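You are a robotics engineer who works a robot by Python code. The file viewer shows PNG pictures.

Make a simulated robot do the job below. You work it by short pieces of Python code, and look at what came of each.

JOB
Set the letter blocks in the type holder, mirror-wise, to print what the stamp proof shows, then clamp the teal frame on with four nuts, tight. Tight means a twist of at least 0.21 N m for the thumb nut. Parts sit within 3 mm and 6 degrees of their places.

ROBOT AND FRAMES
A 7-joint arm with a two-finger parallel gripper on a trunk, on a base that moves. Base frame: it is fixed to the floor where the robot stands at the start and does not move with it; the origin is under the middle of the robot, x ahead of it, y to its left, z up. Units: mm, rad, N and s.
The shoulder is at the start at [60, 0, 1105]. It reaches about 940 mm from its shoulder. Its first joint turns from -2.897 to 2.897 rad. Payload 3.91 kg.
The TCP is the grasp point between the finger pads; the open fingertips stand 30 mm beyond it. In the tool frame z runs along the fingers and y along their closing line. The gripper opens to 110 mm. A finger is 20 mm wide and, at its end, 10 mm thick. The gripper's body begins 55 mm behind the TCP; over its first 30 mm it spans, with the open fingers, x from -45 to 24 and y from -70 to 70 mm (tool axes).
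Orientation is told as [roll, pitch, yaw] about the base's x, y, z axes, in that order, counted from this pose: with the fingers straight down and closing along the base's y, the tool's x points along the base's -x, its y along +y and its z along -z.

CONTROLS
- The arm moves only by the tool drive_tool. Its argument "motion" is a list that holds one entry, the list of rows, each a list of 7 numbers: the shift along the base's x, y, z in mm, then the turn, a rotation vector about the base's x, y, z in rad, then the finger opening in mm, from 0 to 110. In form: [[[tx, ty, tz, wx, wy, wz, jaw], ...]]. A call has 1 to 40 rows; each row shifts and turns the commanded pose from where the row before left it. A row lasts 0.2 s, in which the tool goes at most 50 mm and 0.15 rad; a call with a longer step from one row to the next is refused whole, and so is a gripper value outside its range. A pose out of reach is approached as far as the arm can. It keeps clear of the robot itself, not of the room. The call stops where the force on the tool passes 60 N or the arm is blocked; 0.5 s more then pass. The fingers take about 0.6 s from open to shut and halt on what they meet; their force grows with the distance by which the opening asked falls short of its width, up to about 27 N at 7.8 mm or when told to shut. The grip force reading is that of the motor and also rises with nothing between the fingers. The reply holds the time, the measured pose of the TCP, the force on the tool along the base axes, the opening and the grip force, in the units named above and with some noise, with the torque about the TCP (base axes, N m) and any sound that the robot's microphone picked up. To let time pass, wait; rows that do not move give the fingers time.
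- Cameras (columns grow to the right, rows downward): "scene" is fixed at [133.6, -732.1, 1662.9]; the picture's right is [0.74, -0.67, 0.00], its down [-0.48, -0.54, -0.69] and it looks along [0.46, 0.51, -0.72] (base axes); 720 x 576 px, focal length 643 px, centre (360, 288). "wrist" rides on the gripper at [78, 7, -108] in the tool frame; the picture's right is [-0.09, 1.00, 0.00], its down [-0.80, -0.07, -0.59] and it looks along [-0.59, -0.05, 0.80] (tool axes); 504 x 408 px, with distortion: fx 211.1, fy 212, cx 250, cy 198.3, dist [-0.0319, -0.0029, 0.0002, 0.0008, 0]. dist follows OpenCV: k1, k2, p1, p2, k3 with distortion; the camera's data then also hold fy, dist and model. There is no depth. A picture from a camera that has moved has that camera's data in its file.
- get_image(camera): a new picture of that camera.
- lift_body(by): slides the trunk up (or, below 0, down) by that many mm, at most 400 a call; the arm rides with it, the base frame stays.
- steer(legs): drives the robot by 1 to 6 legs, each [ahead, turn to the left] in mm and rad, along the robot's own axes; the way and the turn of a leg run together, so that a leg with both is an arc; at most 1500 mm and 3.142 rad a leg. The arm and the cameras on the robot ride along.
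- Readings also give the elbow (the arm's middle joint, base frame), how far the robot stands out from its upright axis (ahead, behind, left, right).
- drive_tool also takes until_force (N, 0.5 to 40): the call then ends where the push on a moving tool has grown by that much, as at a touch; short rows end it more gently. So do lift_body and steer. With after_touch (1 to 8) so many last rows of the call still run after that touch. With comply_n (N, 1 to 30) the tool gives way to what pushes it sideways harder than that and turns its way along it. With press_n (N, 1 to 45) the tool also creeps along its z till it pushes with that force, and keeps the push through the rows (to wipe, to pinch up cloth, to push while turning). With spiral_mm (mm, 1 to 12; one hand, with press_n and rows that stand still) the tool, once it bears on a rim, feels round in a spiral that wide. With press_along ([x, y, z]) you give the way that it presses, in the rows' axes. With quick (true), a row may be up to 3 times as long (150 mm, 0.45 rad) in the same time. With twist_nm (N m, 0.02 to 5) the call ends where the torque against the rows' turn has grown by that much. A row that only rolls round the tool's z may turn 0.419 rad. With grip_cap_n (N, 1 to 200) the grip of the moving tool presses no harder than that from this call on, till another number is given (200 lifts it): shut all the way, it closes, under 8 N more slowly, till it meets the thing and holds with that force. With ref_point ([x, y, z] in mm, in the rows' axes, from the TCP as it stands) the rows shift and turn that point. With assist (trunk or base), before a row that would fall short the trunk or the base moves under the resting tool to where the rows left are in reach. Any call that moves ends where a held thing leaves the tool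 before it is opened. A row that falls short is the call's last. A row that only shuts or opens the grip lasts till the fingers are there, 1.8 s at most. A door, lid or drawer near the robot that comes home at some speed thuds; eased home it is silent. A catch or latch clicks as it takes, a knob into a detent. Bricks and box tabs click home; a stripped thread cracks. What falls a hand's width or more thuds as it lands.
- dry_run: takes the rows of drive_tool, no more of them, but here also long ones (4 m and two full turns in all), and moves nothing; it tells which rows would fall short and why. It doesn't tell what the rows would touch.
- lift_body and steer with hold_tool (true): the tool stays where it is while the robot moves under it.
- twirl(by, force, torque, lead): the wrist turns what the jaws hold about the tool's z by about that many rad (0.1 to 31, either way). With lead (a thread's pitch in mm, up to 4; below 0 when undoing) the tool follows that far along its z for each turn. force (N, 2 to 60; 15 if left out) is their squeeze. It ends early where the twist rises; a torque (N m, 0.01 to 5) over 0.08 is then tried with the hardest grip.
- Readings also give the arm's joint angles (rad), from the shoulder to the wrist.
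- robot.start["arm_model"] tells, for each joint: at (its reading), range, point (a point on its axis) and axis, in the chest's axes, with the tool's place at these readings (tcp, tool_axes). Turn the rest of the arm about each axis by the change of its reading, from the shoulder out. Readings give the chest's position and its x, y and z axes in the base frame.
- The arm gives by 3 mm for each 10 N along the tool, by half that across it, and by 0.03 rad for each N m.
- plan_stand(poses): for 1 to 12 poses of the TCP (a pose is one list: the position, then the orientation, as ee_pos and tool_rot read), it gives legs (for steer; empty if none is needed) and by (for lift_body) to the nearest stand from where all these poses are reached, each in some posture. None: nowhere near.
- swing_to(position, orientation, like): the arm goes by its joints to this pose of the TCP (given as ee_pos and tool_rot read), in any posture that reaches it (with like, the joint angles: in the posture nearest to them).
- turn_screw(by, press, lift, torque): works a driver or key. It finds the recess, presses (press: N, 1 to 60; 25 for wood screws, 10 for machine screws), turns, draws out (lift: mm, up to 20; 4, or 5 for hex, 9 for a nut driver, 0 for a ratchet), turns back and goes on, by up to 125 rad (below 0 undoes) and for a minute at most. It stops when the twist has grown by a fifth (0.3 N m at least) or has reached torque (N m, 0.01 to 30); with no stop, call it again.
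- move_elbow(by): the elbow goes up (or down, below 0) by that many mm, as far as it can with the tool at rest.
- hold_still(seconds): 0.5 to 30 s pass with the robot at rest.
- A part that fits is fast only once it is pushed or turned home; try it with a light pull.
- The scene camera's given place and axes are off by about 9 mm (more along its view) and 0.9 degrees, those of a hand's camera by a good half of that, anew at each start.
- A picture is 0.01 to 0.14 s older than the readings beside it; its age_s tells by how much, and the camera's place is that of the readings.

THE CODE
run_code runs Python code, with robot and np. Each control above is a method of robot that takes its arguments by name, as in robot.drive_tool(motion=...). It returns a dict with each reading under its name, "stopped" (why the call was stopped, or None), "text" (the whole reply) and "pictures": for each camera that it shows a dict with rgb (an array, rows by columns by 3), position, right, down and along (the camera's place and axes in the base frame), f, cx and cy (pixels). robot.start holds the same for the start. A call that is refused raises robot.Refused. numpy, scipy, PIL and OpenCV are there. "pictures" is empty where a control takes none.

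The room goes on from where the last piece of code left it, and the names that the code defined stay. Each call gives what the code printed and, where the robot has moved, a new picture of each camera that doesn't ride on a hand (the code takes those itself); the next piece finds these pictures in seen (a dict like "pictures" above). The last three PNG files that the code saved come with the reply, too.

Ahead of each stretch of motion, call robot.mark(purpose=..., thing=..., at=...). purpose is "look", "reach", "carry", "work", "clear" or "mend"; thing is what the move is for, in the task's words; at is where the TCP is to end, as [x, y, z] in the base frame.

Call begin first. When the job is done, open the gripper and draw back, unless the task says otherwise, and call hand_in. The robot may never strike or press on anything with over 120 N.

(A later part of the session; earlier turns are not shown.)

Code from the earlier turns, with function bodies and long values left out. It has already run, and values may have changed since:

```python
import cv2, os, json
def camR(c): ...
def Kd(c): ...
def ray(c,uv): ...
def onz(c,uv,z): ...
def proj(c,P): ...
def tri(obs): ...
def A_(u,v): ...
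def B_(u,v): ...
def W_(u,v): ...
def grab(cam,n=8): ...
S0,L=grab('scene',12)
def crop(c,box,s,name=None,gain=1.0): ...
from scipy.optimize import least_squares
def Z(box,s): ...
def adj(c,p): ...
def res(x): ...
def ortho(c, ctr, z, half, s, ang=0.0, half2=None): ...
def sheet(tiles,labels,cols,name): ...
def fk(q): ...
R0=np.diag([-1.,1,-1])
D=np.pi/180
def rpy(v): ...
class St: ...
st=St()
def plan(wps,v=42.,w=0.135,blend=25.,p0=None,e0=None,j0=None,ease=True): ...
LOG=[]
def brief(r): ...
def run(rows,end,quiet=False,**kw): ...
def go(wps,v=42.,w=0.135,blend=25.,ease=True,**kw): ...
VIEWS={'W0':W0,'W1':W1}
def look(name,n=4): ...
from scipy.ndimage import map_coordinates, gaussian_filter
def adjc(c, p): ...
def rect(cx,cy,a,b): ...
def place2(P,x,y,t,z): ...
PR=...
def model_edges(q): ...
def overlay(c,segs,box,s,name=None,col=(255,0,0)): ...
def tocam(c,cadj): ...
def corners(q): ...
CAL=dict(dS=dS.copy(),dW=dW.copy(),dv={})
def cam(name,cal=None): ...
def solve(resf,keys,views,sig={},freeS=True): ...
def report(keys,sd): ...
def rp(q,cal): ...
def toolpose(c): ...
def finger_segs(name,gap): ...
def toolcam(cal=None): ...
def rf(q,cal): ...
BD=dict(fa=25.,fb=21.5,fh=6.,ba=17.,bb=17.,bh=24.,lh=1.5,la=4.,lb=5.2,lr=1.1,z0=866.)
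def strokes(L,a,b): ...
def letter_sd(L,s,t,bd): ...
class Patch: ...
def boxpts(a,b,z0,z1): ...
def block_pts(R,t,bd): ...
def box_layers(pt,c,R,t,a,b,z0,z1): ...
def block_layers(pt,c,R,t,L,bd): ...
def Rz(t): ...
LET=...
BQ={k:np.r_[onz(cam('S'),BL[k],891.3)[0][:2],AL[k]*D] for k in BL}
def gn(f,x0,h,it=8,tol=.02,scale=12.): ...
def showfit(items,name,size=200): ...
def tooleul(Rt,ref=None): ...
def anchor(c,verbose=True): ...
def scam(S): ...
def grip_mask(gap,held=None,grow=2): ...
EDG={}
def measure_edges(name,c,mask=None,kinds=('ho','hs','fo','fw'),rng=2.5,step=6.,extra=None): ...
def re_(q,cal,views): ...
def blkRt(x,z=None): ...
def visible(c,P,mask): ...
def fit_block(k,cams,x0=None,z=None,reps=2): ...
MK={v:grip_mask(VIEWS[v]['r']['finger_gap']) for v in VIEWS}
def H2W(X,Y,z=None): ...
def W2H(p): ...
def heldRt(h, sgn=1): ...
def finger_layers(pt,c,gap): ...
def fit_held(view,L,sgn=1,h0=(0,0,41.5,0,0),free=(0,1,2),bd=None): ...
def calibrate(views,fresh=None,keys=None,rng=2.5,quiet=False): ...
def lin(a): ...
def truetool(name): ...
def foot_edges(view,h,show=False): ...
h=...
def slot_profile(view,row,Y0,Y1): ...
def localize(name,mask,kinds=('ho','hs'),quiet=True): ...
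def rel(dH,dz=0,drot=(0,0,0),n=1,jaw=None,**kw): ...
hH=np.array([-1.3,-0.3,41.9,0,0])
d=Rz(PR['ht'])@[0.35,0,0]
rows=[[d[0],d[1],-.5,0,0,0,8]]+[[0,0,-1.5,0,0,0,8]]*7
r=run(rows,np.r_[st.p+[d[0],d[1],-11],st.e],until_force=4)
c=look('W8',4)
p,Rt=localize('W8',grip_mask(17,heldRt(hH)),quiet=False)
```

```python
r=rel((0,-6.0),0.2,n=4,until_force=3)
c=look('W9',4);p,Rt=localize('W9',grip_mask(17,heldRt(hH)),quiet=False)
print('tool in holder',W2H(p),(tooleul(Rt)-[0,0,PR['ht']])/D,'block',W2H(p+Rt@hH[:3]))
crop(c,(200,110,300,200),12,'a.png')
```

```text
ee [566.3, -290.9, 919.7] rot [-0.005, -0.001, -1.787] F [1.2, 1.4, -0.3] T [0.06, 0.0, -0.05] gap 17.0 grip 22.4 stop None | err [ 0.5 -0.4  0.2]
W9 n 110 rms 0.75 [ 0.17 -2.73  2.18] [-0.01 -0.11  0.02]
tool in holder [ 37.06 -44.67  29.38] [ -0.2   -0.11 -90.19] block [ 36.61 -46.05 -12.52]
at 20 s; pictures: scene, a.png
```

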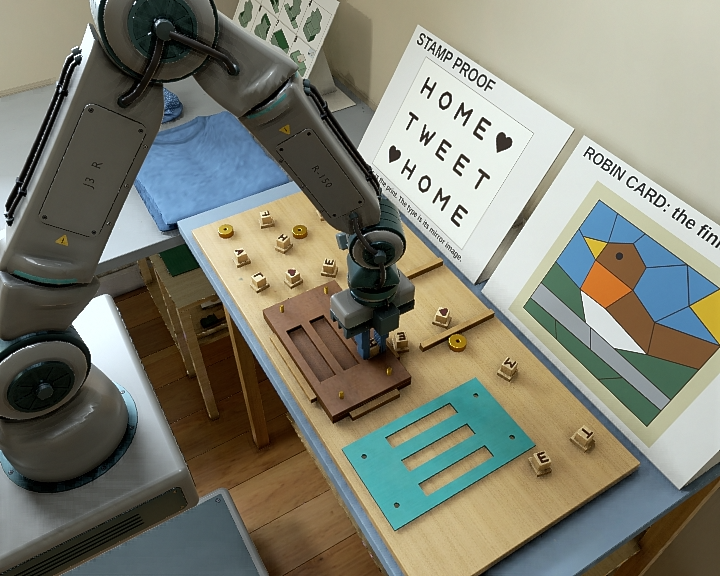

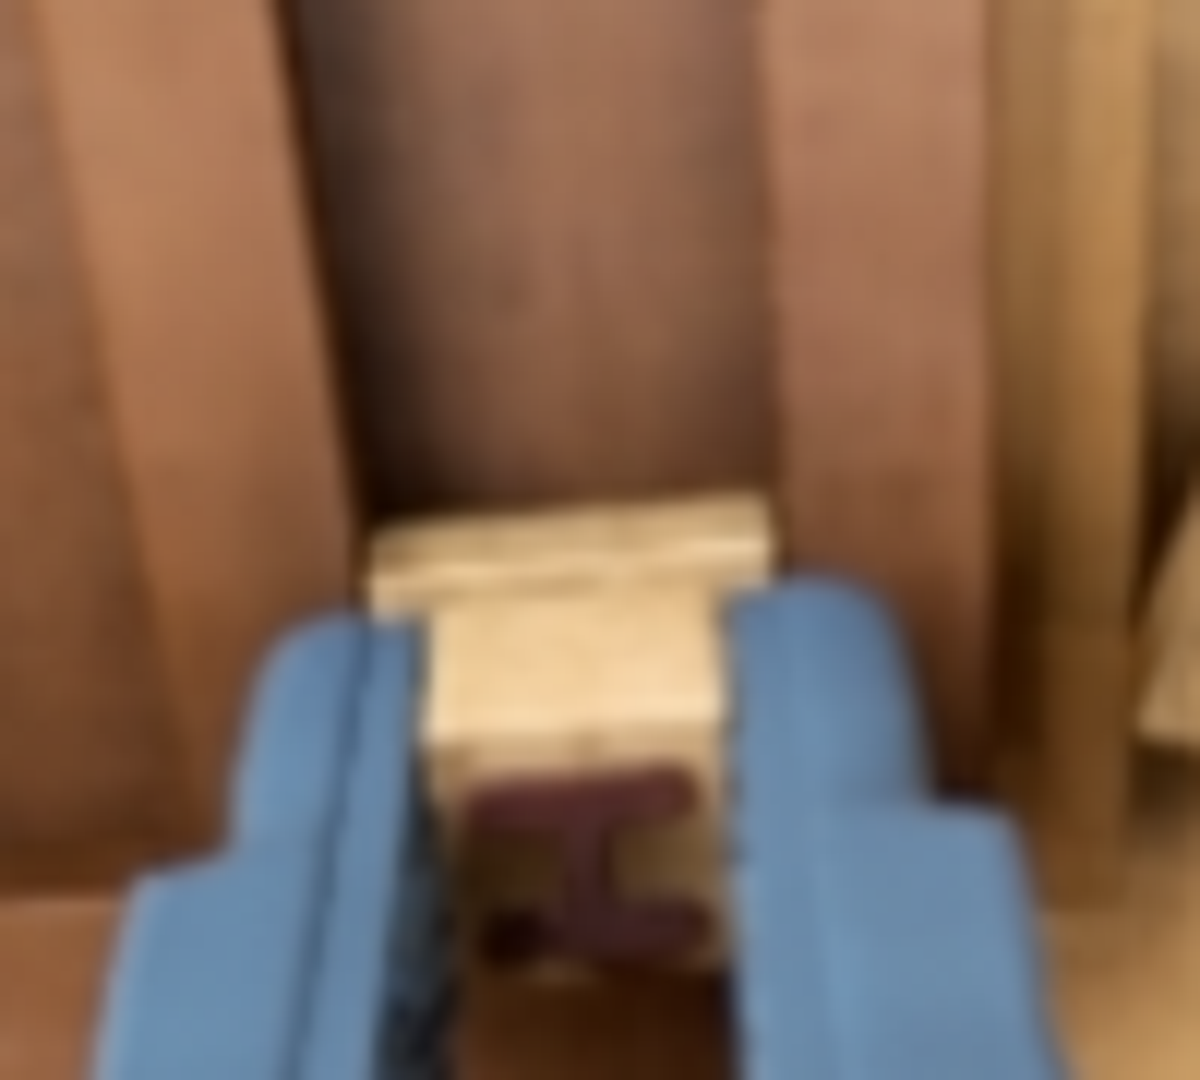

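```python
MPm=np.array([78.1,7.0,-108.5])
def localize(name,mask,kinds=('ho','hs'),quiet=True):
    V=VIEWS[name];V['mask']=mask
    Rt=rpy(V['r']['tool_rot']).as_matrix()@R0
    d=camR(V)@(np.array(V['r']['ee_pos'])+Rt@MPm-V['position']);m0=np.r_[d/2,0,0,0]
    best=None
    for start in(m0,np.r_[d,0,0,0],np.zeros(6)):
        CAL['dv'][name]=start.copy()
        for rng in(6,3,1.5):
            measure_edges(name,cam(name),mask,kinds=kinds,rng=rng)
            def f(x):
                cal=dict(CAL);cal['dv']={**CAL['dv'],name:x}
                return np.r_[re_(PR,cal,[name]),(x-m0)/np.r_[[.8]*3,[.002]*3]]
            o=least_squares(f,CAL['dv'][name],x_scale=[1,1,1,.005,.005,.005]);CAL['dv'][name]=o.x
        rms=np.sqrt(np.mean(o.fun**2));sc_=len(EDG[name])/rms
        if best is None or sc_>best[0]: best=(sc_,o.x,EDG[name],rms)
        if rms<.52 and len(EDG[name])>120: break
    CAL['dv'][name]=best[1];EDG[name]=best[2];V['loc']=(len(best[2]),round(float(best[3]),2))
    if not quiet: print(name,V['loc'],best[1][:3]-m0[:3],best[1][3:]/D)
    return truetool(name)
for v in['W6','W7','W8','W9']:
    p,Rt=localize(v,grip_mask(17,heldRt(hH)),quiet=False)
    print('  tool in holder',W2H(p),'ee',W2H(VIEWS[v]['r']['ee_pos']),'cam',W2H(toolpose(VIEWS[v])[0]),'block',W2H(p+Rt@hH[:3]))
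def shift(Sa,Sb,u,v,h=9):
    A=np.asarray(Sa['rgb'],np.float32)[v-h:v+h,u-h:u+h].mean(2);B=np.asarray(Sb['rgb'],np.float32)[v-h-4:v+h+4,u-h-4:u+h+4].mean(2)
    w=np.array([[1,0,4],[0,1,4]],np.float32)
    cc,w=cv2.findTransformECC(A,B,w,cv2.MOTION_TRANSLATION,(3,60,1e-5),None,1)
    s=w[:,2]-4;P=onz(cam('S'),[(u,v),(u+s[0],v+s[1])],PR['hz'])
    return (Rz(PR['ht']).T@(P[1]-P[0]))[:2].round(2),round(cc,3)
S2,_=grab('scene',6)
for uv in[(282,309),(341,395),(333,418),(264,311),(288,331),(321,381),(389,372),(410,378)]: print(uv,shift(S0,S2,*uv))
```

```text
W6 (221, 0.41) [ 0.17 -0.    0.27] [-0.05  0.01 -0.03]
  tool in holder [ 39.51 -43.89  45.79] ee [ 39.46 -42.66  46.88] cam [ 39.25 -44.27  45.07] block [ 39.03 -45.31   3.9 ]
W7 (223, 0.43) [ 0.68 -0.18  0.11] [-0.04 -0.05  0.01]
  tool in holder [ 39.89 -39.87  42.76] ee [ 39.68 -39.44  43.98] cam [ 38.72 -39.87  41.95] block [ 39.44 -41.28   0.86]
W8 (226, 0.46) [ 1.57 -0.84  0.21] [-0.09  0.01  0.07]
  tool in holder [ 39.99 -39.28  33.03] ee [ 38.12 -38.86  34.08] cam [ 38.42 -40.04  33.33] block [ 39.57 -40.66  -8.86]
W9 (228, 0.48) [ 1.76 -0.76 -0.12] [-0.02 -0.    0.05]
  tool in holder [ 39.84 -45.1   33.26] ee [ 38.68 -45.19  34.48] cam [ 37.09 -45.56  32.75] block [ 39.46 -46.49  -8.64]
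(282, 309) (array([-0.  ,  0.08]), 0.997)
(341, 395) (array([ 0.05, -0.07]), 0.986)
(333, 418) (array([ 0.03, -0.02]), 0.998)
(264, 311) (array([0.07, 0.03]), 0.999)
(288, 331) (array([ 0.06, -0.07]), 0.997)
(321, 381) (array([-0.03, -0.  ]), 0.987)
Traceback (most recent call last):
  File "code27", line 32, in <module>
    for uv in[(282,309),(341,395),(333,418),(264,311),(288,331),(321,381),(389,372),(410,378)]: print(uv,shift(S0,S2,*uv))
                                                                                                         ~~~~~^^^^^^^^^^^
  File "code27", line 28, in shift
    cc,w=cv2.findTransformECC(A,B,w,cv2.MOTION_TRANSLATION,(3,60,1e-5),None,1)
         ~~~~~~~~~~~~~~~~~~~~^^^^^^^^^^^^^^^^^^^^^^^^^^^^^^^^^^^^^^^^^^^^^^^^^
cv2.error: OpenCV(4.12.0) /io/opencv/modules/video/src/ecc.cpp:589: error: (-7:Iterations do not converge) The algorithm stopped before its convergence. The correlation is going to be minimized. Images may be uncorrelated or non-overlapped in function 'findTransformECC'
at 20 s; pictures: none, as the robot has not moved
```

```python
def wall_profile(view,A,B):
    # brightness down a vertical wall between holder points A,B
    c=cam(view);img=lin(VIEWS[view]['rgb']).mean(2);zs=np.arange(-3,14,.2)
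    P=np.array([[H2W(*(np.array(A)+(np.array(B)-np.array(A))*t),PR['hz']-z) for t in np.linspace(0,1,30)] for z in zs])
    u=proj(c,P.reshape(-1,3)).astype(np.float32).reshape(*P.shape[:2],2);p=cv2.remap(img,u[...,0],u[...,1],cv2.INTER_CUBIC).mean(1)
    g=np.gradient(gaussian_filter(p,1.5));return zs[np.argmin(g[:30])].round(1),zs[30+np.argmax(g[30:])].round(1)
sp,sw,sl=PR['sp'],PR['sw'],PR['sl']
print(wall_profile('W3',(-sp-sw/2,-45),(-sp-sw/2,-25)),wall_profile('W3',(-sp-8,-sl/2),(-sp+10,-sl/2)),wall_profile('W3',(-8,-sl/2),(10,-sl/2)),wall_profile('W4',(sp-8,-sl/2),(sp+10,-sl/2)),wall_profile('W6',(-sp-sw/2,-45),(-sp-sw/2,-10)),wall_profile('W9',(-sp-sw/2,-45),(-sp-sw/2,-10)))
for v in['W5']:
    pass
use={'O2':['W2','W3','W4'],'E1':['W2','W3','W4'],'E3':['W2','W4','W6','W9']}
def lcam(v):
    c=cam(v);c['rgb']=np.asarray(c['rgb'],np.float32);return c
BD2=dict(BD)
for rep in range(3):
    cs={v:lcam(v) for k in use for v in use[k]}
    PT={(k,v):Patch(cs[v],block_pts(*blkRt(BQ[k]),BD2),pad=2,ss=2) for k in use for v in use[k]}
    def rb(k,x,bd): return np.concatenate([PT[k,v].fit(block_layers(PT[k,v],cs[v],Rz(x[2]),np.r_[x[:2],bd['z0']],LET[k],bd)) for v in use[k]])
    for k in use: BQ[k],e=gn(lambda x:rb(k,x,BD2),BQ[k],[.1,.1,.01])
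    ks=list(BD2);x,e=gn(lambda x:np.concatenate([rb(k,BQ[k],dict(zip(ks,x))) for k in use]),[BD2[k] for k in ks],[.1]*len(ks),it=5)
    BD2.update(zip(ks,x));print({k:round(float(v),2) for k,v in BD2.items()},e)
showfit([(PT[k,v],block_layers(PT[k,v],cs[v],Rz(BQ[k][2]),np.r_[BQ[k][:2],BD2['z0']],LET[k],BD2)) for k in use for v in use[k]],'a.png')
```

```text
(np.float64(-1.0), np.float64(7.6)) (np.float64(-0.8), np.float64(7.4)) (np.float64(-0.8), np.float64(7.2)) (np.float64(-0.6), np.float64(7.4)) (np.float64(-1.2), np.float64(7.6)) (np.float64(-1.0), np.float64(7.6))
{'fa': 24.76, 'fb': 21.01, 'fh': 7.27, 'ba': 17.35, 'bb': 17.99, 'bh': 24.99, 'lh': 2.83, 'la': 4.53, 'lb': 5.51, 'lr': 1.37, 'z0': 865.15} 16.542219712288176
{'fa': 24.74, 'fb': 20.9, 'fh': 7.65, 'ba': 17.35, 'bb': 17.96, 'bh': 25.42, 'lh': 2.94, 'la': 4.54, 'lb': 5.51, 'lr': 1.35, 'z0': 864.6} 16.344790257868958
{'fa': 24.73, 'fb': 20.88, 'fh': 7.69, 'ba': 17.35, 'bb': 17.96, 'bh': 25.5, 'lh': 2.94, 'la': 4.53, 'lb': 5.52, 'lr': 1.36, 'z0': 864.49} 16.22407495912215
at 20 s; pictures: a.png
```

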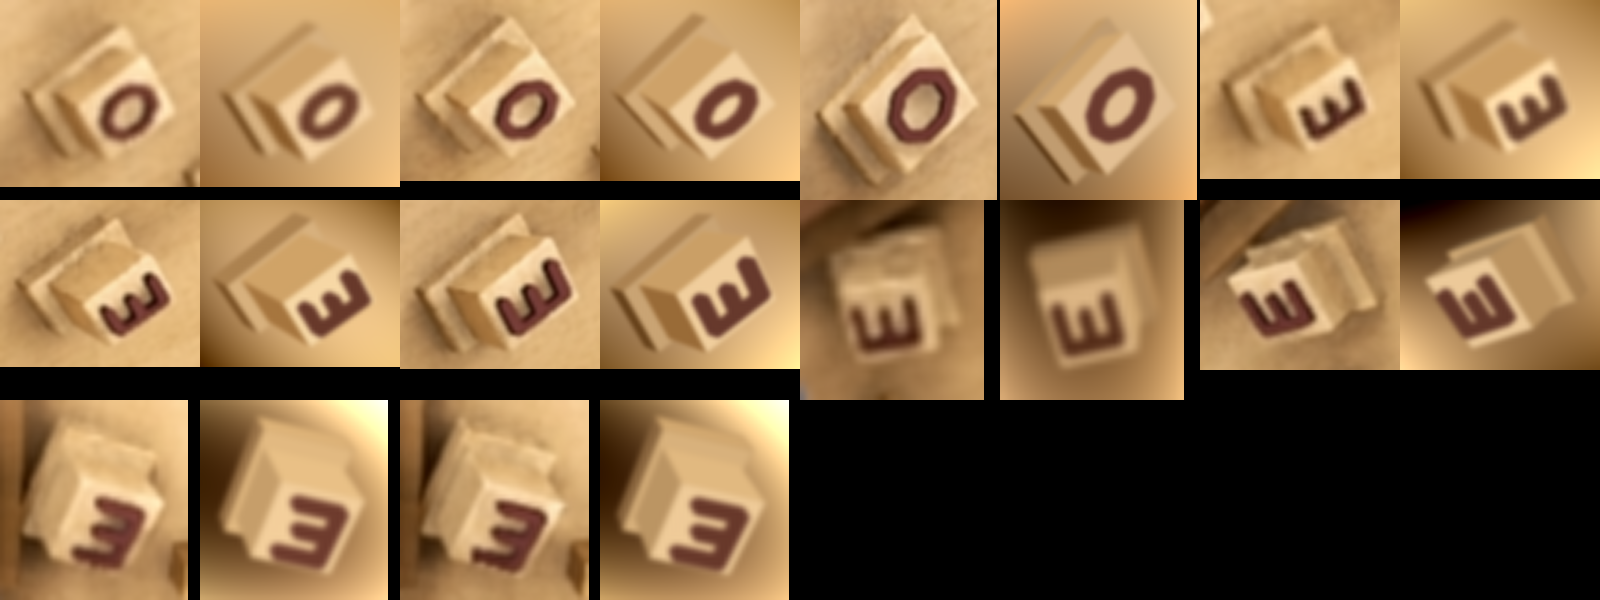

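```python
BD.update(fa=25.,fb=21.,fh=7.8,ba=17.4,bb=18.,bh=25.3,lh=2.9,la=4.53,lb=5.52,lr=1.35,z0=864.9)
PLACED={'H2':(1,-45.1)}
for k in BQ:
    if k not in PLACED and k not in('O2','E1','E3'):
        cams=[(cam('S'),None)]+[(cam(v),None) for v in['W4','W3','W2','W1','W0'] if visible(cam(v),block_pts(*blkRt(BQ[k]),BD),MK[v])]
        BQ[k]=fit_block(k,cams,reps=1)[0]
NV=[10]
def nlook(n=3):
    NV[0]+=1;name='W%d'%NV[0];look(name,n);return name
def hull_mask(c,Ps,grow=2):
    m=np.zeros(c['rgb'].shape[:2],np.uint8)
    for P in Ps:
        q=(P-c['position'])@camR(c).T
        if q[:,2].min()<15 or (np.hypot(q[:,0],q[:,1])/q[:,2]).min()>1.8 or (np.hypot(q[:,0],q[:,1])/q[:,2]).max()>2.4: continue
        cv2.fillConvexPoly(m,cv2.convexHull(np.round(proj(c,P)).astype(np.int32)),1)
    return cv2.dilate(m,np.ones((2*grow+1,2*grow+1),np.uint8))>0
def placed_Rt(k):
    row,Y=PLACED[k];return Rz(PR['ht']),H2W(row*PR['sp'],Y,PR['hz']-8)
def others(skip=()):
    return [block_pts(*placed_Rt(k),BD) for k in PLACED if k not in skip]+[block_pts(*blkRt(BQ[k]),BD) for k in BQ if k not in PLACED and k not in skip]
def reading_pose(name):
    """mean of the two pose readings; also set as the view's correction"""
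    V=VIEWS[name];Rt=rpy(V['r']['tool_rot']).as_matrix()@R0
    d=camR(V)@(np.array(V['r']['ee_pos'])+Rt@MPm-V['position']);CAL['dv'][name]=np.r_[d/2,0,0,0]
    return truetool(name)
def soft_anchor(p,Rt,g=.35):
    e=tooleul(Rt,st.e[2]);st.p=st.p+g*(p-st.p);st.e=st.e+g*(e-st.e)
def run(rows,end,quiet=False,**kw):
    p0=st.p.copy();z0=st.r['ee_pos'][2]
    r=robot.drive_tool(motion=[rows],**kw); st.r=r; LOG.append(r['text'])
    if r['stopped'] is None:
        st.p=np.array(end[:3]);st.e=np.array(end[3:6])
    else:
        # the command stays on the rows' line: take the point of that line nearest to the reading
        R_=np.array(rows)[:,:3];Pp=np.r_[[np.zeros(3)],np.cumsum(R_,0)];Pp=np.concatenate([np.linspace(a_,b_,10) for a_,b_ in zip(Pp[:-1],Pp[1:])])
        dm=np.array(r['ee_pos'])-st.last_ee;st.p=p0+Pp[np.argmin(np.linalg.norm(Pp-dm,axis=1))]
        if np.abs(np.array(rows)[:,3:6].sum(0)).max()>.01:
            e=np.array(r['tool_rot'],float); e[2]+=2*np.pi*np.round((end[5]-e[2])/2/np.pi);st.e=e
    st.jaw=rows[-1][6];st.last_ee=np.array(r['ee_pos'])
    if not quiet: print(' ',brief(r)[:190])
    if 'sound' in r['text'] or 'heard' in r['text'] or 'short' in r['text']: print(r['text'])
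    return r
st.last_ee=np.array(st.r['ee_pos'])
p,Rt=truetool('W9');st.p=p.copy();st.e=tooleul(Rt,st.e[2])
NAME={'H':'H','O':'O','M':'M','E':'E','T':'T','W':'W','h':'heart'}
def wrapto(a,ref,per=2*np.pi): return a+per*np.round((ref-a)/per)
CUR={}
def to_block(k,psi_deg,release=True):
    x=BQ[k];psi=wrapto(x[2]-np.pi/2,psi_deg*D,np.pi);sgn=1 if abs(wrapto(x[2]-np.pi/2,psi)-psi)<.1 else -1
    CUR.clear();CUR.update(k=k,psi=psi,sgn=sgn)
    if release:
        robot.mark(purpose="clear",thing="letter block "+NAME[LET[list(PLACED)[-1]]],at=(st.p+[0,0,35]).round(1).tolist())
        run([[0,0,0,0,0,0,26]],np.r_[st.p,st.e],quiet=True)
    robot.mark(purpose="reach",thing="letter block "+NAME[LET[k]],at=[round(x[0],1),round(x[1],1),906.8])
    rows,Y=plan([((*st.p[:2],962),st.e,27),((x[0],x[1],956),psi,32),((x[0],x[1],933),psi,32)],blend=18)
    r=run(rows,Y[-1]);assert r['stopped'] is None
    return refit_block()
def refit_block():
    k=CUR['k'];v=nlook();p,Rt=reading_pose(v);soft_anchor(p,Rt);x0=BQ[k].copy()
    x,e,it=fit_block(k,[(cam(v),grip_mask(32,grow=1))]);CUR.update(pre=v,x=x,it=it,ppre=p,epre=tooleul(Rt,st.e[2]))
    print(k,v,'fit',x[:2],round(x[2]/D,1),'moved',(x-x0)[:2],round((x-x0)[2]/D,1),'rms',round(e,1))
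    CUR['ok']=np.linalg.norm((x-x0)[:2])<4 and abs((x-x0)[2])<5*D and e<20
    return v
v=to_block('O2',-180)
crop(VIEWS[v],(0,0,504,260),3,'a.png');showfit(CUR['it'],'b.png',300)
```

```text
ee [682.6, -158.1, 933.4] rot [-0.004, 0.001, -3.141] F [0.3, -0.2, 0.0] T [0.0, 0.02, 0.02] gap 32.0 grip 0.0 stop None
O2 W11 fit [ 683.46 -156.86] 99.8 moved [0.12 0.86] 9.3 rms 24.8
at 23 s; pictures: scene, a.png, b.png
```

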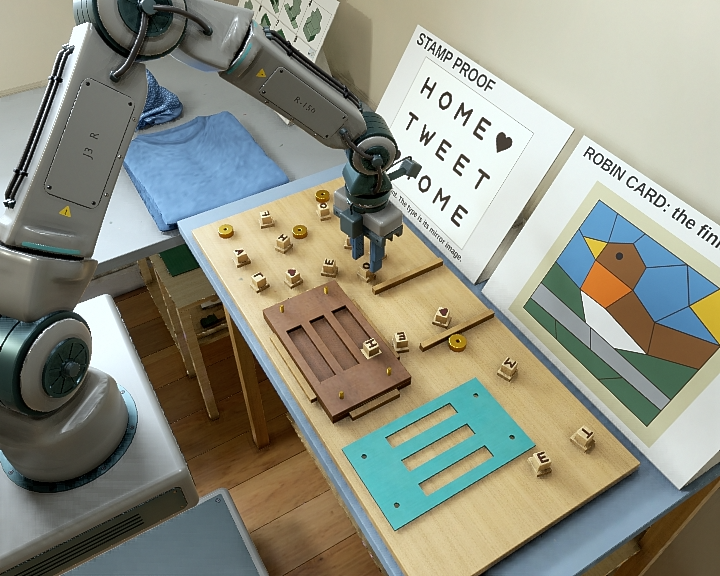

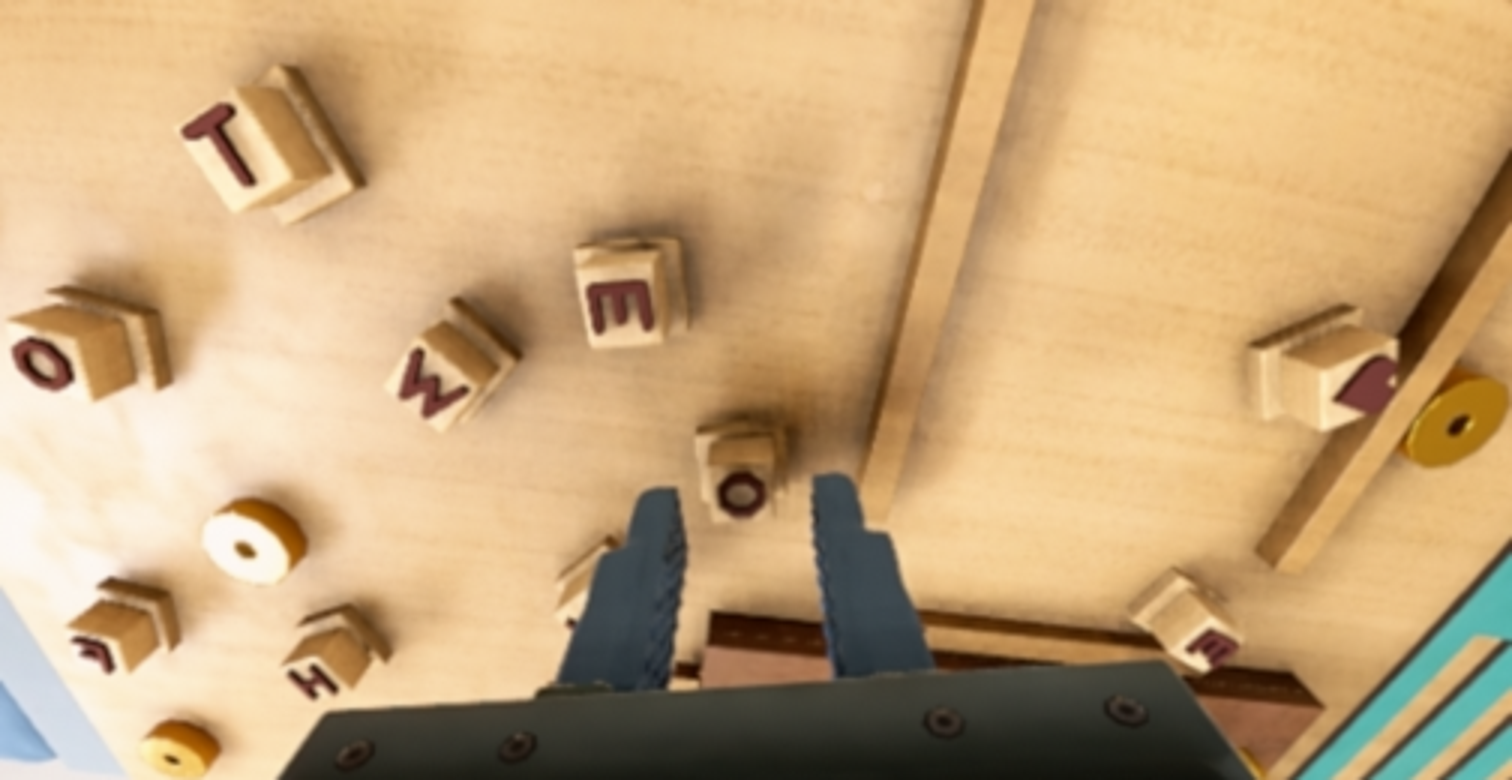

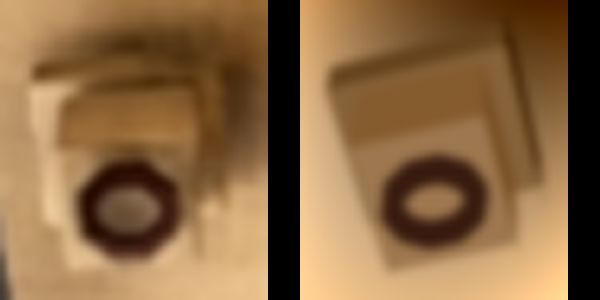

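```python
_old=strokes
def strokes(L,a,b):
    if L=='O':
        a2=a*1.12;b2=b*1.03;k=.75
        return [[(0,b2),(a2*k,b2*k),(a2,0),(a2*k,-b2*k),(0,-b2),(-a2*k,-b2*k),(-a2,0),(-a2*k,b2*k),(0,b2)]]
    if L=='W': return [[(-a*1.15,b),(-.6*a,-b),(0,.3*b),(.6*a,-b),(a*1.15,b)]]
    if L=='M': return [[(-a*1.1,-b),(-a*1.1,b),(0,-.2*b),(a*1.1,b),(a*1.1,-b)]]
    return _old(L,a,b)
BD['hk']=1.12
def pfit(s,layers,ret=False,grad=True):
    rem=np.ones_like(s.nx);A=[]
    for l in layers[::-1]:
        A.append(l*rem);rem=rem*(1-l)
    A.append(rem)
    A=np.stack([cv2.resize(cv2.GaussianBlur(np.asarray(a,np.float32),(0,0),s.blur*s.ss),(s.w,s.h),interpolation=cv2.INTER_AREA) for a in A],-1)
    if not hasattr(s,'hp'):
        s.mf=s.m.astype(np.float32)[...,None];s.den=gaussian_filter(s.mf,(2,2,0))+1e-6
        s.hp=lambda X:X-.9*gaussian_filter(X*s.mf,(2,2,0))/s.den
        s.y=s.hp(s.img)[s.m].astype(float);s.mu=s.img[s.m].mean(0)
    Am=s.hp(A)[s.m].astype(float);lam=.01
    co=np.linalg.solve(Am.T@Am+lam*np.eye(A.shape[-1]),Am.T@s.y+lam*s.mu)
    return A@co if ret else (Am@co-s.y).ravel()*1.5
Patch.fit=pfit
v=CUR['pre'];its=[]
for k in['O2','E1','MW','T1','h2','O1']:
    x,e,it=fit_block(k,[(cam(v),grip_mask(32,grow=1))]);print(k,x[:2],x[2]/D,(x-BQ[k])[:2],(x-BQ[k])[2]/D,e);its+=it
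showfit(its,'a.png')
```

```text
O2 [ 682.56 -156.15] 90.7756811986658 [-0.78  1.57] 0.32404189261597127 17.358961264211892
E1 [ 731.26 -133.  ] 88.94378701043298 [-1.33  1.49] 0.6450308922181451 18.106240853014846
MW [717.48 -82.1 ] -51.464643643798496 [-1.53  1.58] -1.8758308100021186 20.723064575020324
T1 [769.43 -58.07] 15.853988202818268 [-1.76  1.21] 0.7857143614614529 13.437647736176245
h2 [ 699.74 -312.57] 293.0916946338881 [-1.35  2.06] -2.1872905859778506 15.29379002127194
O1 [733.84  14.29] 69.4312887420581 [-1.76  0.69] 1.3353422039093397 19.163659845306753
at 23 s; pictures: a.png
```

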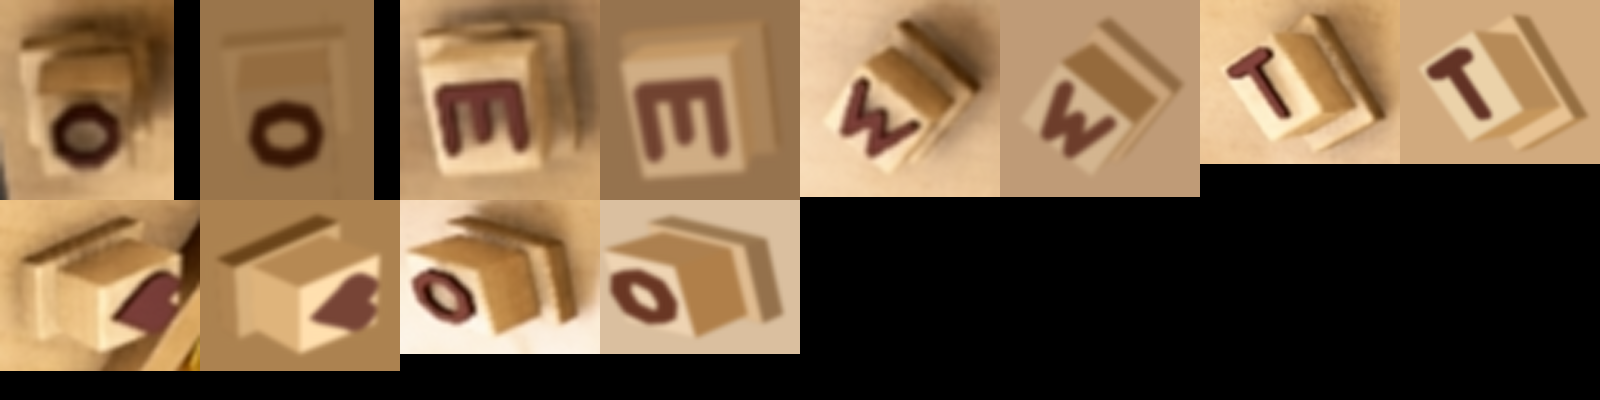

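```python
def grasp():
    k=CUR['k'];x=CUR['x'];p=CUR['ppre'];e=CUR['epre']
    psi=wrapto(x[2]-np.pi/2,e[2],np.pi);psi=.5*(psi+wrapto(BQ[k][2]-np.pi/2,e[2],np.pi))
    tgt=st.p+np.r_[x[:2]-p[:2],BD['z0']+42.0-p[2]];yaw=st.e[2]+psi-e[2]
    rows,Y=plan([(np.r_[tgt[:2],st.p[2]-8],[0,0,yaw],32),(tgt,[0,0,yaw],32)],v=13,blend=4)
    rows.append([0,0,0,0,0,0,8]);r=run(rows,Y[-1]);assert r['stopped'] is None and 15.5<r['finger_gap']<18.6,r['text']
    v=nlook();pg,Rt=reading_pose(v)
    hz=(2*pg[2]+(p[2]+tgt[2]-Y[0][2]))/3-BD['z0'];hz=.6*hz+.4*42.0-.3
    h,er,it=fit_held(v,LET[k],CUR['sgn'],h0=(0,-.3,hz,0,0),free=(0,1));CUR.update(h=h,hit=it,gv=v)
    print(' held',h[:3],round(er,1),foot_edges(v,h));soft_anchor(pg,Rt)
def held_mask(): return grip_mask(17,heldRt(CUR['h']))
def where(name=None):
    v=name or nlook();reading_pose(v)
    p,Rt=localize(v,held_mask()|hull_mask(cam(v),others(skip=[CUR['k']])))
    h=CUR['h'].copy();h[1]=HY;b=W2H(p+Rt@h[:3]);e=tooleul(Rt,st.e[2])
    de=np.array([-e[0],-e[1],wrapto(PR['ht']+np.pi/2,e[2],np.pi)-e[2]])
    err=np.array([CUR['row']*PR['sp']+SX-b[0],CUR['Yin']-b[1]])
    CUR.update(v=v,b=b,de=de,err=err,ptool=p)
    print(' ',v,VIEWS[v]['loc'],'block',b,'to go',err,'turn',de/D)
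    return p,Rt
HY=-0.3;SX=-0.2
def carry(row,Y,fam,dY=0.,zh=24.):
    """dY: how far beside its place the block enters; zh: foot's height over the holder's top"""
    k=CUR['k'];yaw=PR['ht']+(np.pi/2 if fam=='B' else -np.pi/2);CUR.update(row=row,Y=Y,Yin=Y+dY)
    if LET[k] not in 'HO': assert (fam=='A')==(CUR['sgn']==1)
    Rt=Rz(yaw)@R0;h=CUR['h'].copy();h[1]=HY
    tgt=H2W(row*PR['sp']+SX,Y+dY,PR['hz']+zh)-Rt@h[:3]
    robot.mark(purpose="carry",thing="letter block "+NAME[LET[k]],at=(tgt-[0,0,zh+8]).round(1).tolist())
    r=go([((*st.p[:2],962),st.e,8),((*tgt[:2],966),yaw,8),(tgt,yaw,8)],blend=22)
    assert r['stopped'] is None and r['finger_gap']>15.5
    p,Rt=where();soft_anchor(p,Rt)
def approach(z=1.8):
    dz=z-CUR['b'][2];d=Rz(PR['ht'])@np.r_[CUR['err'],0];de=CUR['de']*[0,0,1]
    fr=np.array([.18,.36,.30,.16]) if dz<-8 else np.array([.5,.5]);fl=np.array([.7,.3,0,0]) if dz<-8 else np.array([.7,.3])
    rows=[[d[0]*l,d[1]*l,dz*f,*map(float,de*l),8] for f,l in zip(fr,fl)]
    r=run(rows,np.r_[st.p+d+[0,0,dz],st.e+de]);p,Rt=where();soft_anchor(p,Rt)
refit_block();grasp();carry(1,-22.7,'A',dY=1.2);approach()
crop(VIEWS[CUR['v']],(170,90,330,220),8,'a.png');showfit([CUR['hit']],'b.png',300)
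```

```text
O2 W12 fit [ 682.54 -156.14] 90.8 moved [-0.81  1.58] 0.4 rms 17.0
  ee [683.1, -155.8, 907.2] rot [0.003, -0.004, -3.132] F [-0.1, -0.1, 0.1] T [0.01, -0.02, 0.01] gap 16.8 grip 24.2 stop None
 held [-0.5  -0.06 41.96] 14.2 ([np.float64(-10.031318057782714), np.float64(12.56389508647963)], np.float64(-0.7571262968748727))
  ee [572.8, -269.2, 951.1] rot [0.0, 0.005, -1.789] F [-0.4, 1.1, 0.7] T [-0.04, 0.02, 0.0] gap 16.8 grip 23.4 stop None
  W14 (189, 0.47) block [ 40.77 -23.34  23.26] to go [-1.1   1.84] turn [-0.05 -0.23  0.21]
  ee [572.0, -266.1, 930.2] rot [0.0, 0.006, -1.779] F [-0.1, 1.2, 0.4] T [-0.03, 0.0, 0.04] gap 16.8 grip 23.9 stop None
  W15 (186, 0.5) block [ 40.56 -20.84   1.85] to go [-0.89 -0.66] turn [-0.03 -0.21 -0.25]
at 29 s; pictures: scene, a.png, b.png
```

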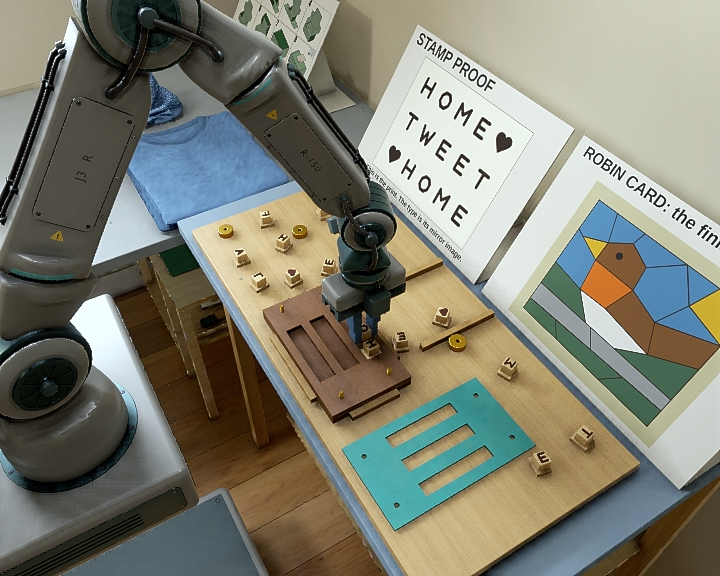

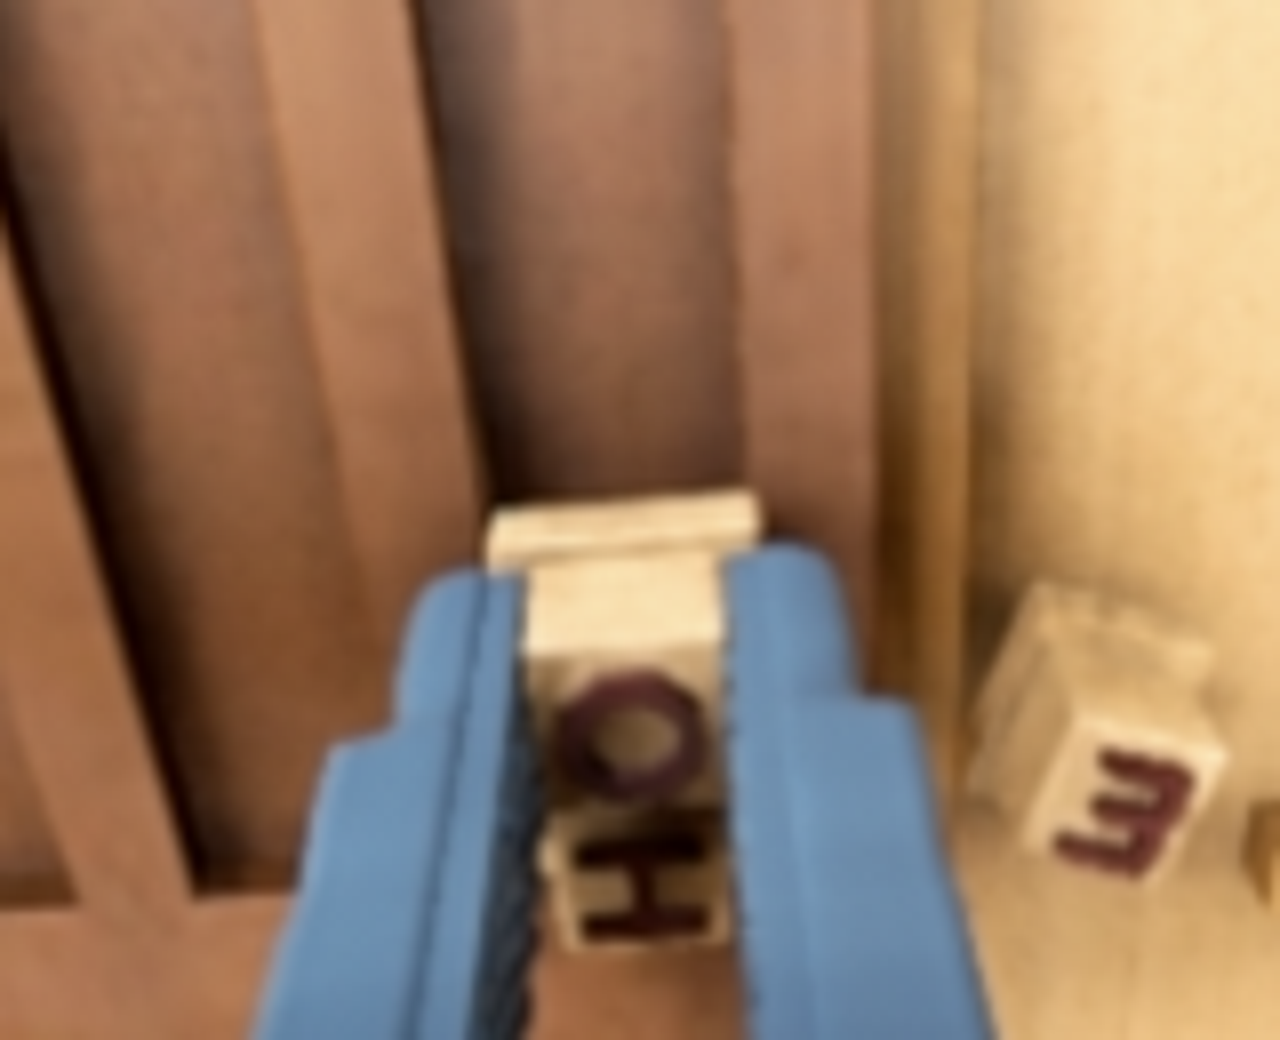

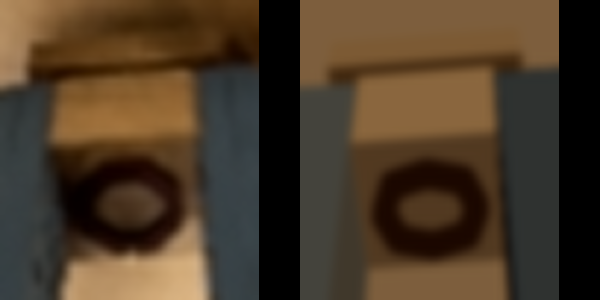

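```python
def trim(g=1.0,dz=-.3,useY=True):
    e=CUR['err']*[g,1 if useY and abs(CUR['err'][1])>.5 else 0]
    r=rel(e,dz if CUR['b'][2]>1.2 else 0,n=1,quiet=True);where()
def insert():
    b=CUR['b'];ex=np.clip(CUR['err'][0],-.35,.35);dy=CUR['Y']-b[1];M=Rz(PR['ht'])
    n1=int(np.ceil((b[2]+3.0)/2.2));s1=(b[2]+3.0)/n1
    steps=[(ex if i==0 else 0,0,-s1) for i in range(n1)]+[(0,dy/2,-1.8),(0,dy/2,-1.8),(0,0,-1.3),(0,0,-1.1)]
    rows=[[*map(float,M@s),0,0,0,8] for s in steps]
    r=run(rows,np.r_[st.p+np.array(rows)[:,:3].sum(0),st.e],until_force=4)
    where();CUR['in']=CUR['b'][2]<-6.3
    if CUR['in']: PLACED[CUR['k']]=(CUR['row'],round(float(CUR['b'][1]),2))
    return CUR['in']
trim()
if abs(CUR['err'][0])>.35: trim()
if abs(CUR['err'][0])<=.35: print(insert())
crop(VIEWS[CUR['v']],(170,90,330,220),8,'a.png')
```

```text
W16 (194, 0.49) block [ 39.99 -21.73   1.5 ] to go [-0.32  0.23] turn [-0.   -0.22 -0.24]
  ee [570.9, -268.3, 918.9] rot [-0.002, 0.006, -1.779] F [0.8, -0.1, 1.6] T [0.0, -0.01, 0.0] gap 16.8 grip 23.4 stop None
  W17 (201, 0.48) block [ 39.21 -22.32  -8.12] to go [0.46 0.82] turn [-0.01 -0.24 -0.18]
True
at 31 s; pictures: scene, a.png
```

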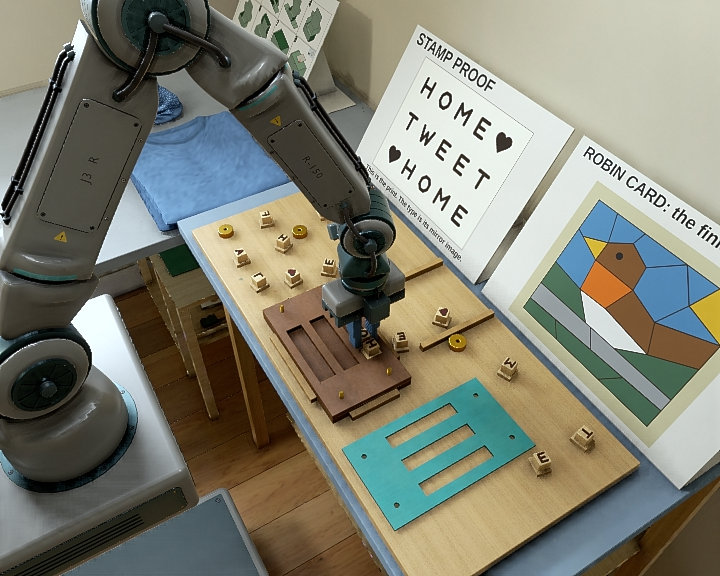

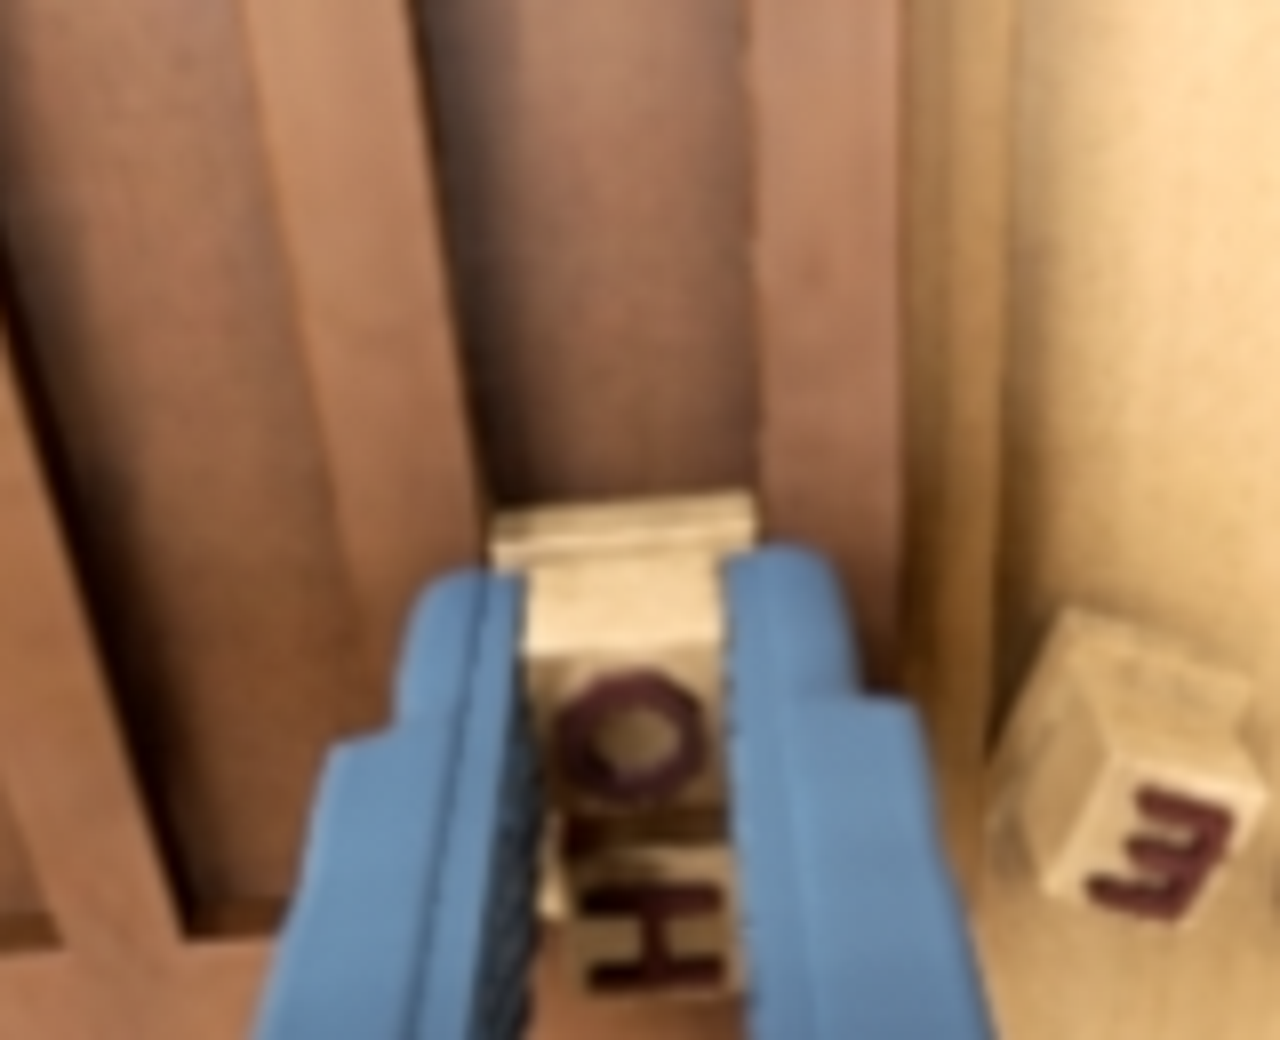

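```python
cS=cam('S')
CARDS=[]
for f0,f1,t0,f_t in[((351,161),(483,283),(574,128),1),((483,292),(680,489),(584,135),0)]:
    A,B=onz(cS,[f0,f1],853);t=(B-A)/np.linalg.norm(B-A);Fp=[A,B][f_t];v_=ray(cS,t0)[0]
    T_=cS['position']+v_*((Fp-cS['position'])@t/(v_@t));up=T_-Fp;n=np.cross(t,up);n/=np.linalg.norm(n);n*=-np.sign(n[0])
    print(A,B,T_,'lean',np.degrees(np.arctan2(np.linalg.norm(up[:2]),up[2])),n);CARDS.append((A,n))
def hand_pts():
    P=[(x,y,z) for x in(-45,24) for y in(-72,72) for z in(-55,-85)]+[(x,y,z) for x in(-55,35) for y in(-85,85) for z in(-85,-130)]+[(x,y,z) for x in(60,105) for y in(-25,40) for z in(-90,-140)]
    return np.array(P,float)
def card_room(p,psi):
    P=p+hand_pts()@(Rz(psi)@R0).T;A,n=CARDS[0 if p[1]>-300 else 1];return round(float(((P-A)@n).min()),1)
for k,psi in[('T1',-75.5),('MW',-140),('Mfar',-24.6),('T2',-1.6),('Mr',-81),('h2',24.6),('E1',-1.4),('O1',-22)]: print(k,card_room(np.r_[BQ[k][:2],907],psi*D))
v=to_block('T1',-75)
crop(VIEWS[v],(0,0,504,260),3,'a.png');showfit(CUR['it'],'b.png',300);print(CUR['ok'])
```

```text
[904.62 121.62 853.  ] [ 828.35 -298.24  853.  ] [ 957.79 -321.75 1114.31] lean 26.72263212721157 [-0.88  0.16  0.45]
[ 811.75 -311.89  853.  ] [ 723.16 -717.31  853.  ] [ 952.65 -342.68 1114.25] lean 28.901415187056003 [-0.86  0.19  0.48]
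T1 61.4
MW 107.7
Mfar 35.1
T2 63.6
Mr 51.7
h2 77.5
E1 109.7
O1 127.9
  ee [771.0, -58.9, 931.9] rot [-0.003, -0.003, -1.31] F [-0.6, 0.2, -0.3] T [0.0, 0.01, -0.01] gap 32.0 grip 0.1 stop None
T1 W18 fit [771.91 -59.3 ] 15.9 moved [ 0.73 -0.02] 0.9 rms 11.6
True
at 35 s; pictures: scene, a.png, b.png
```

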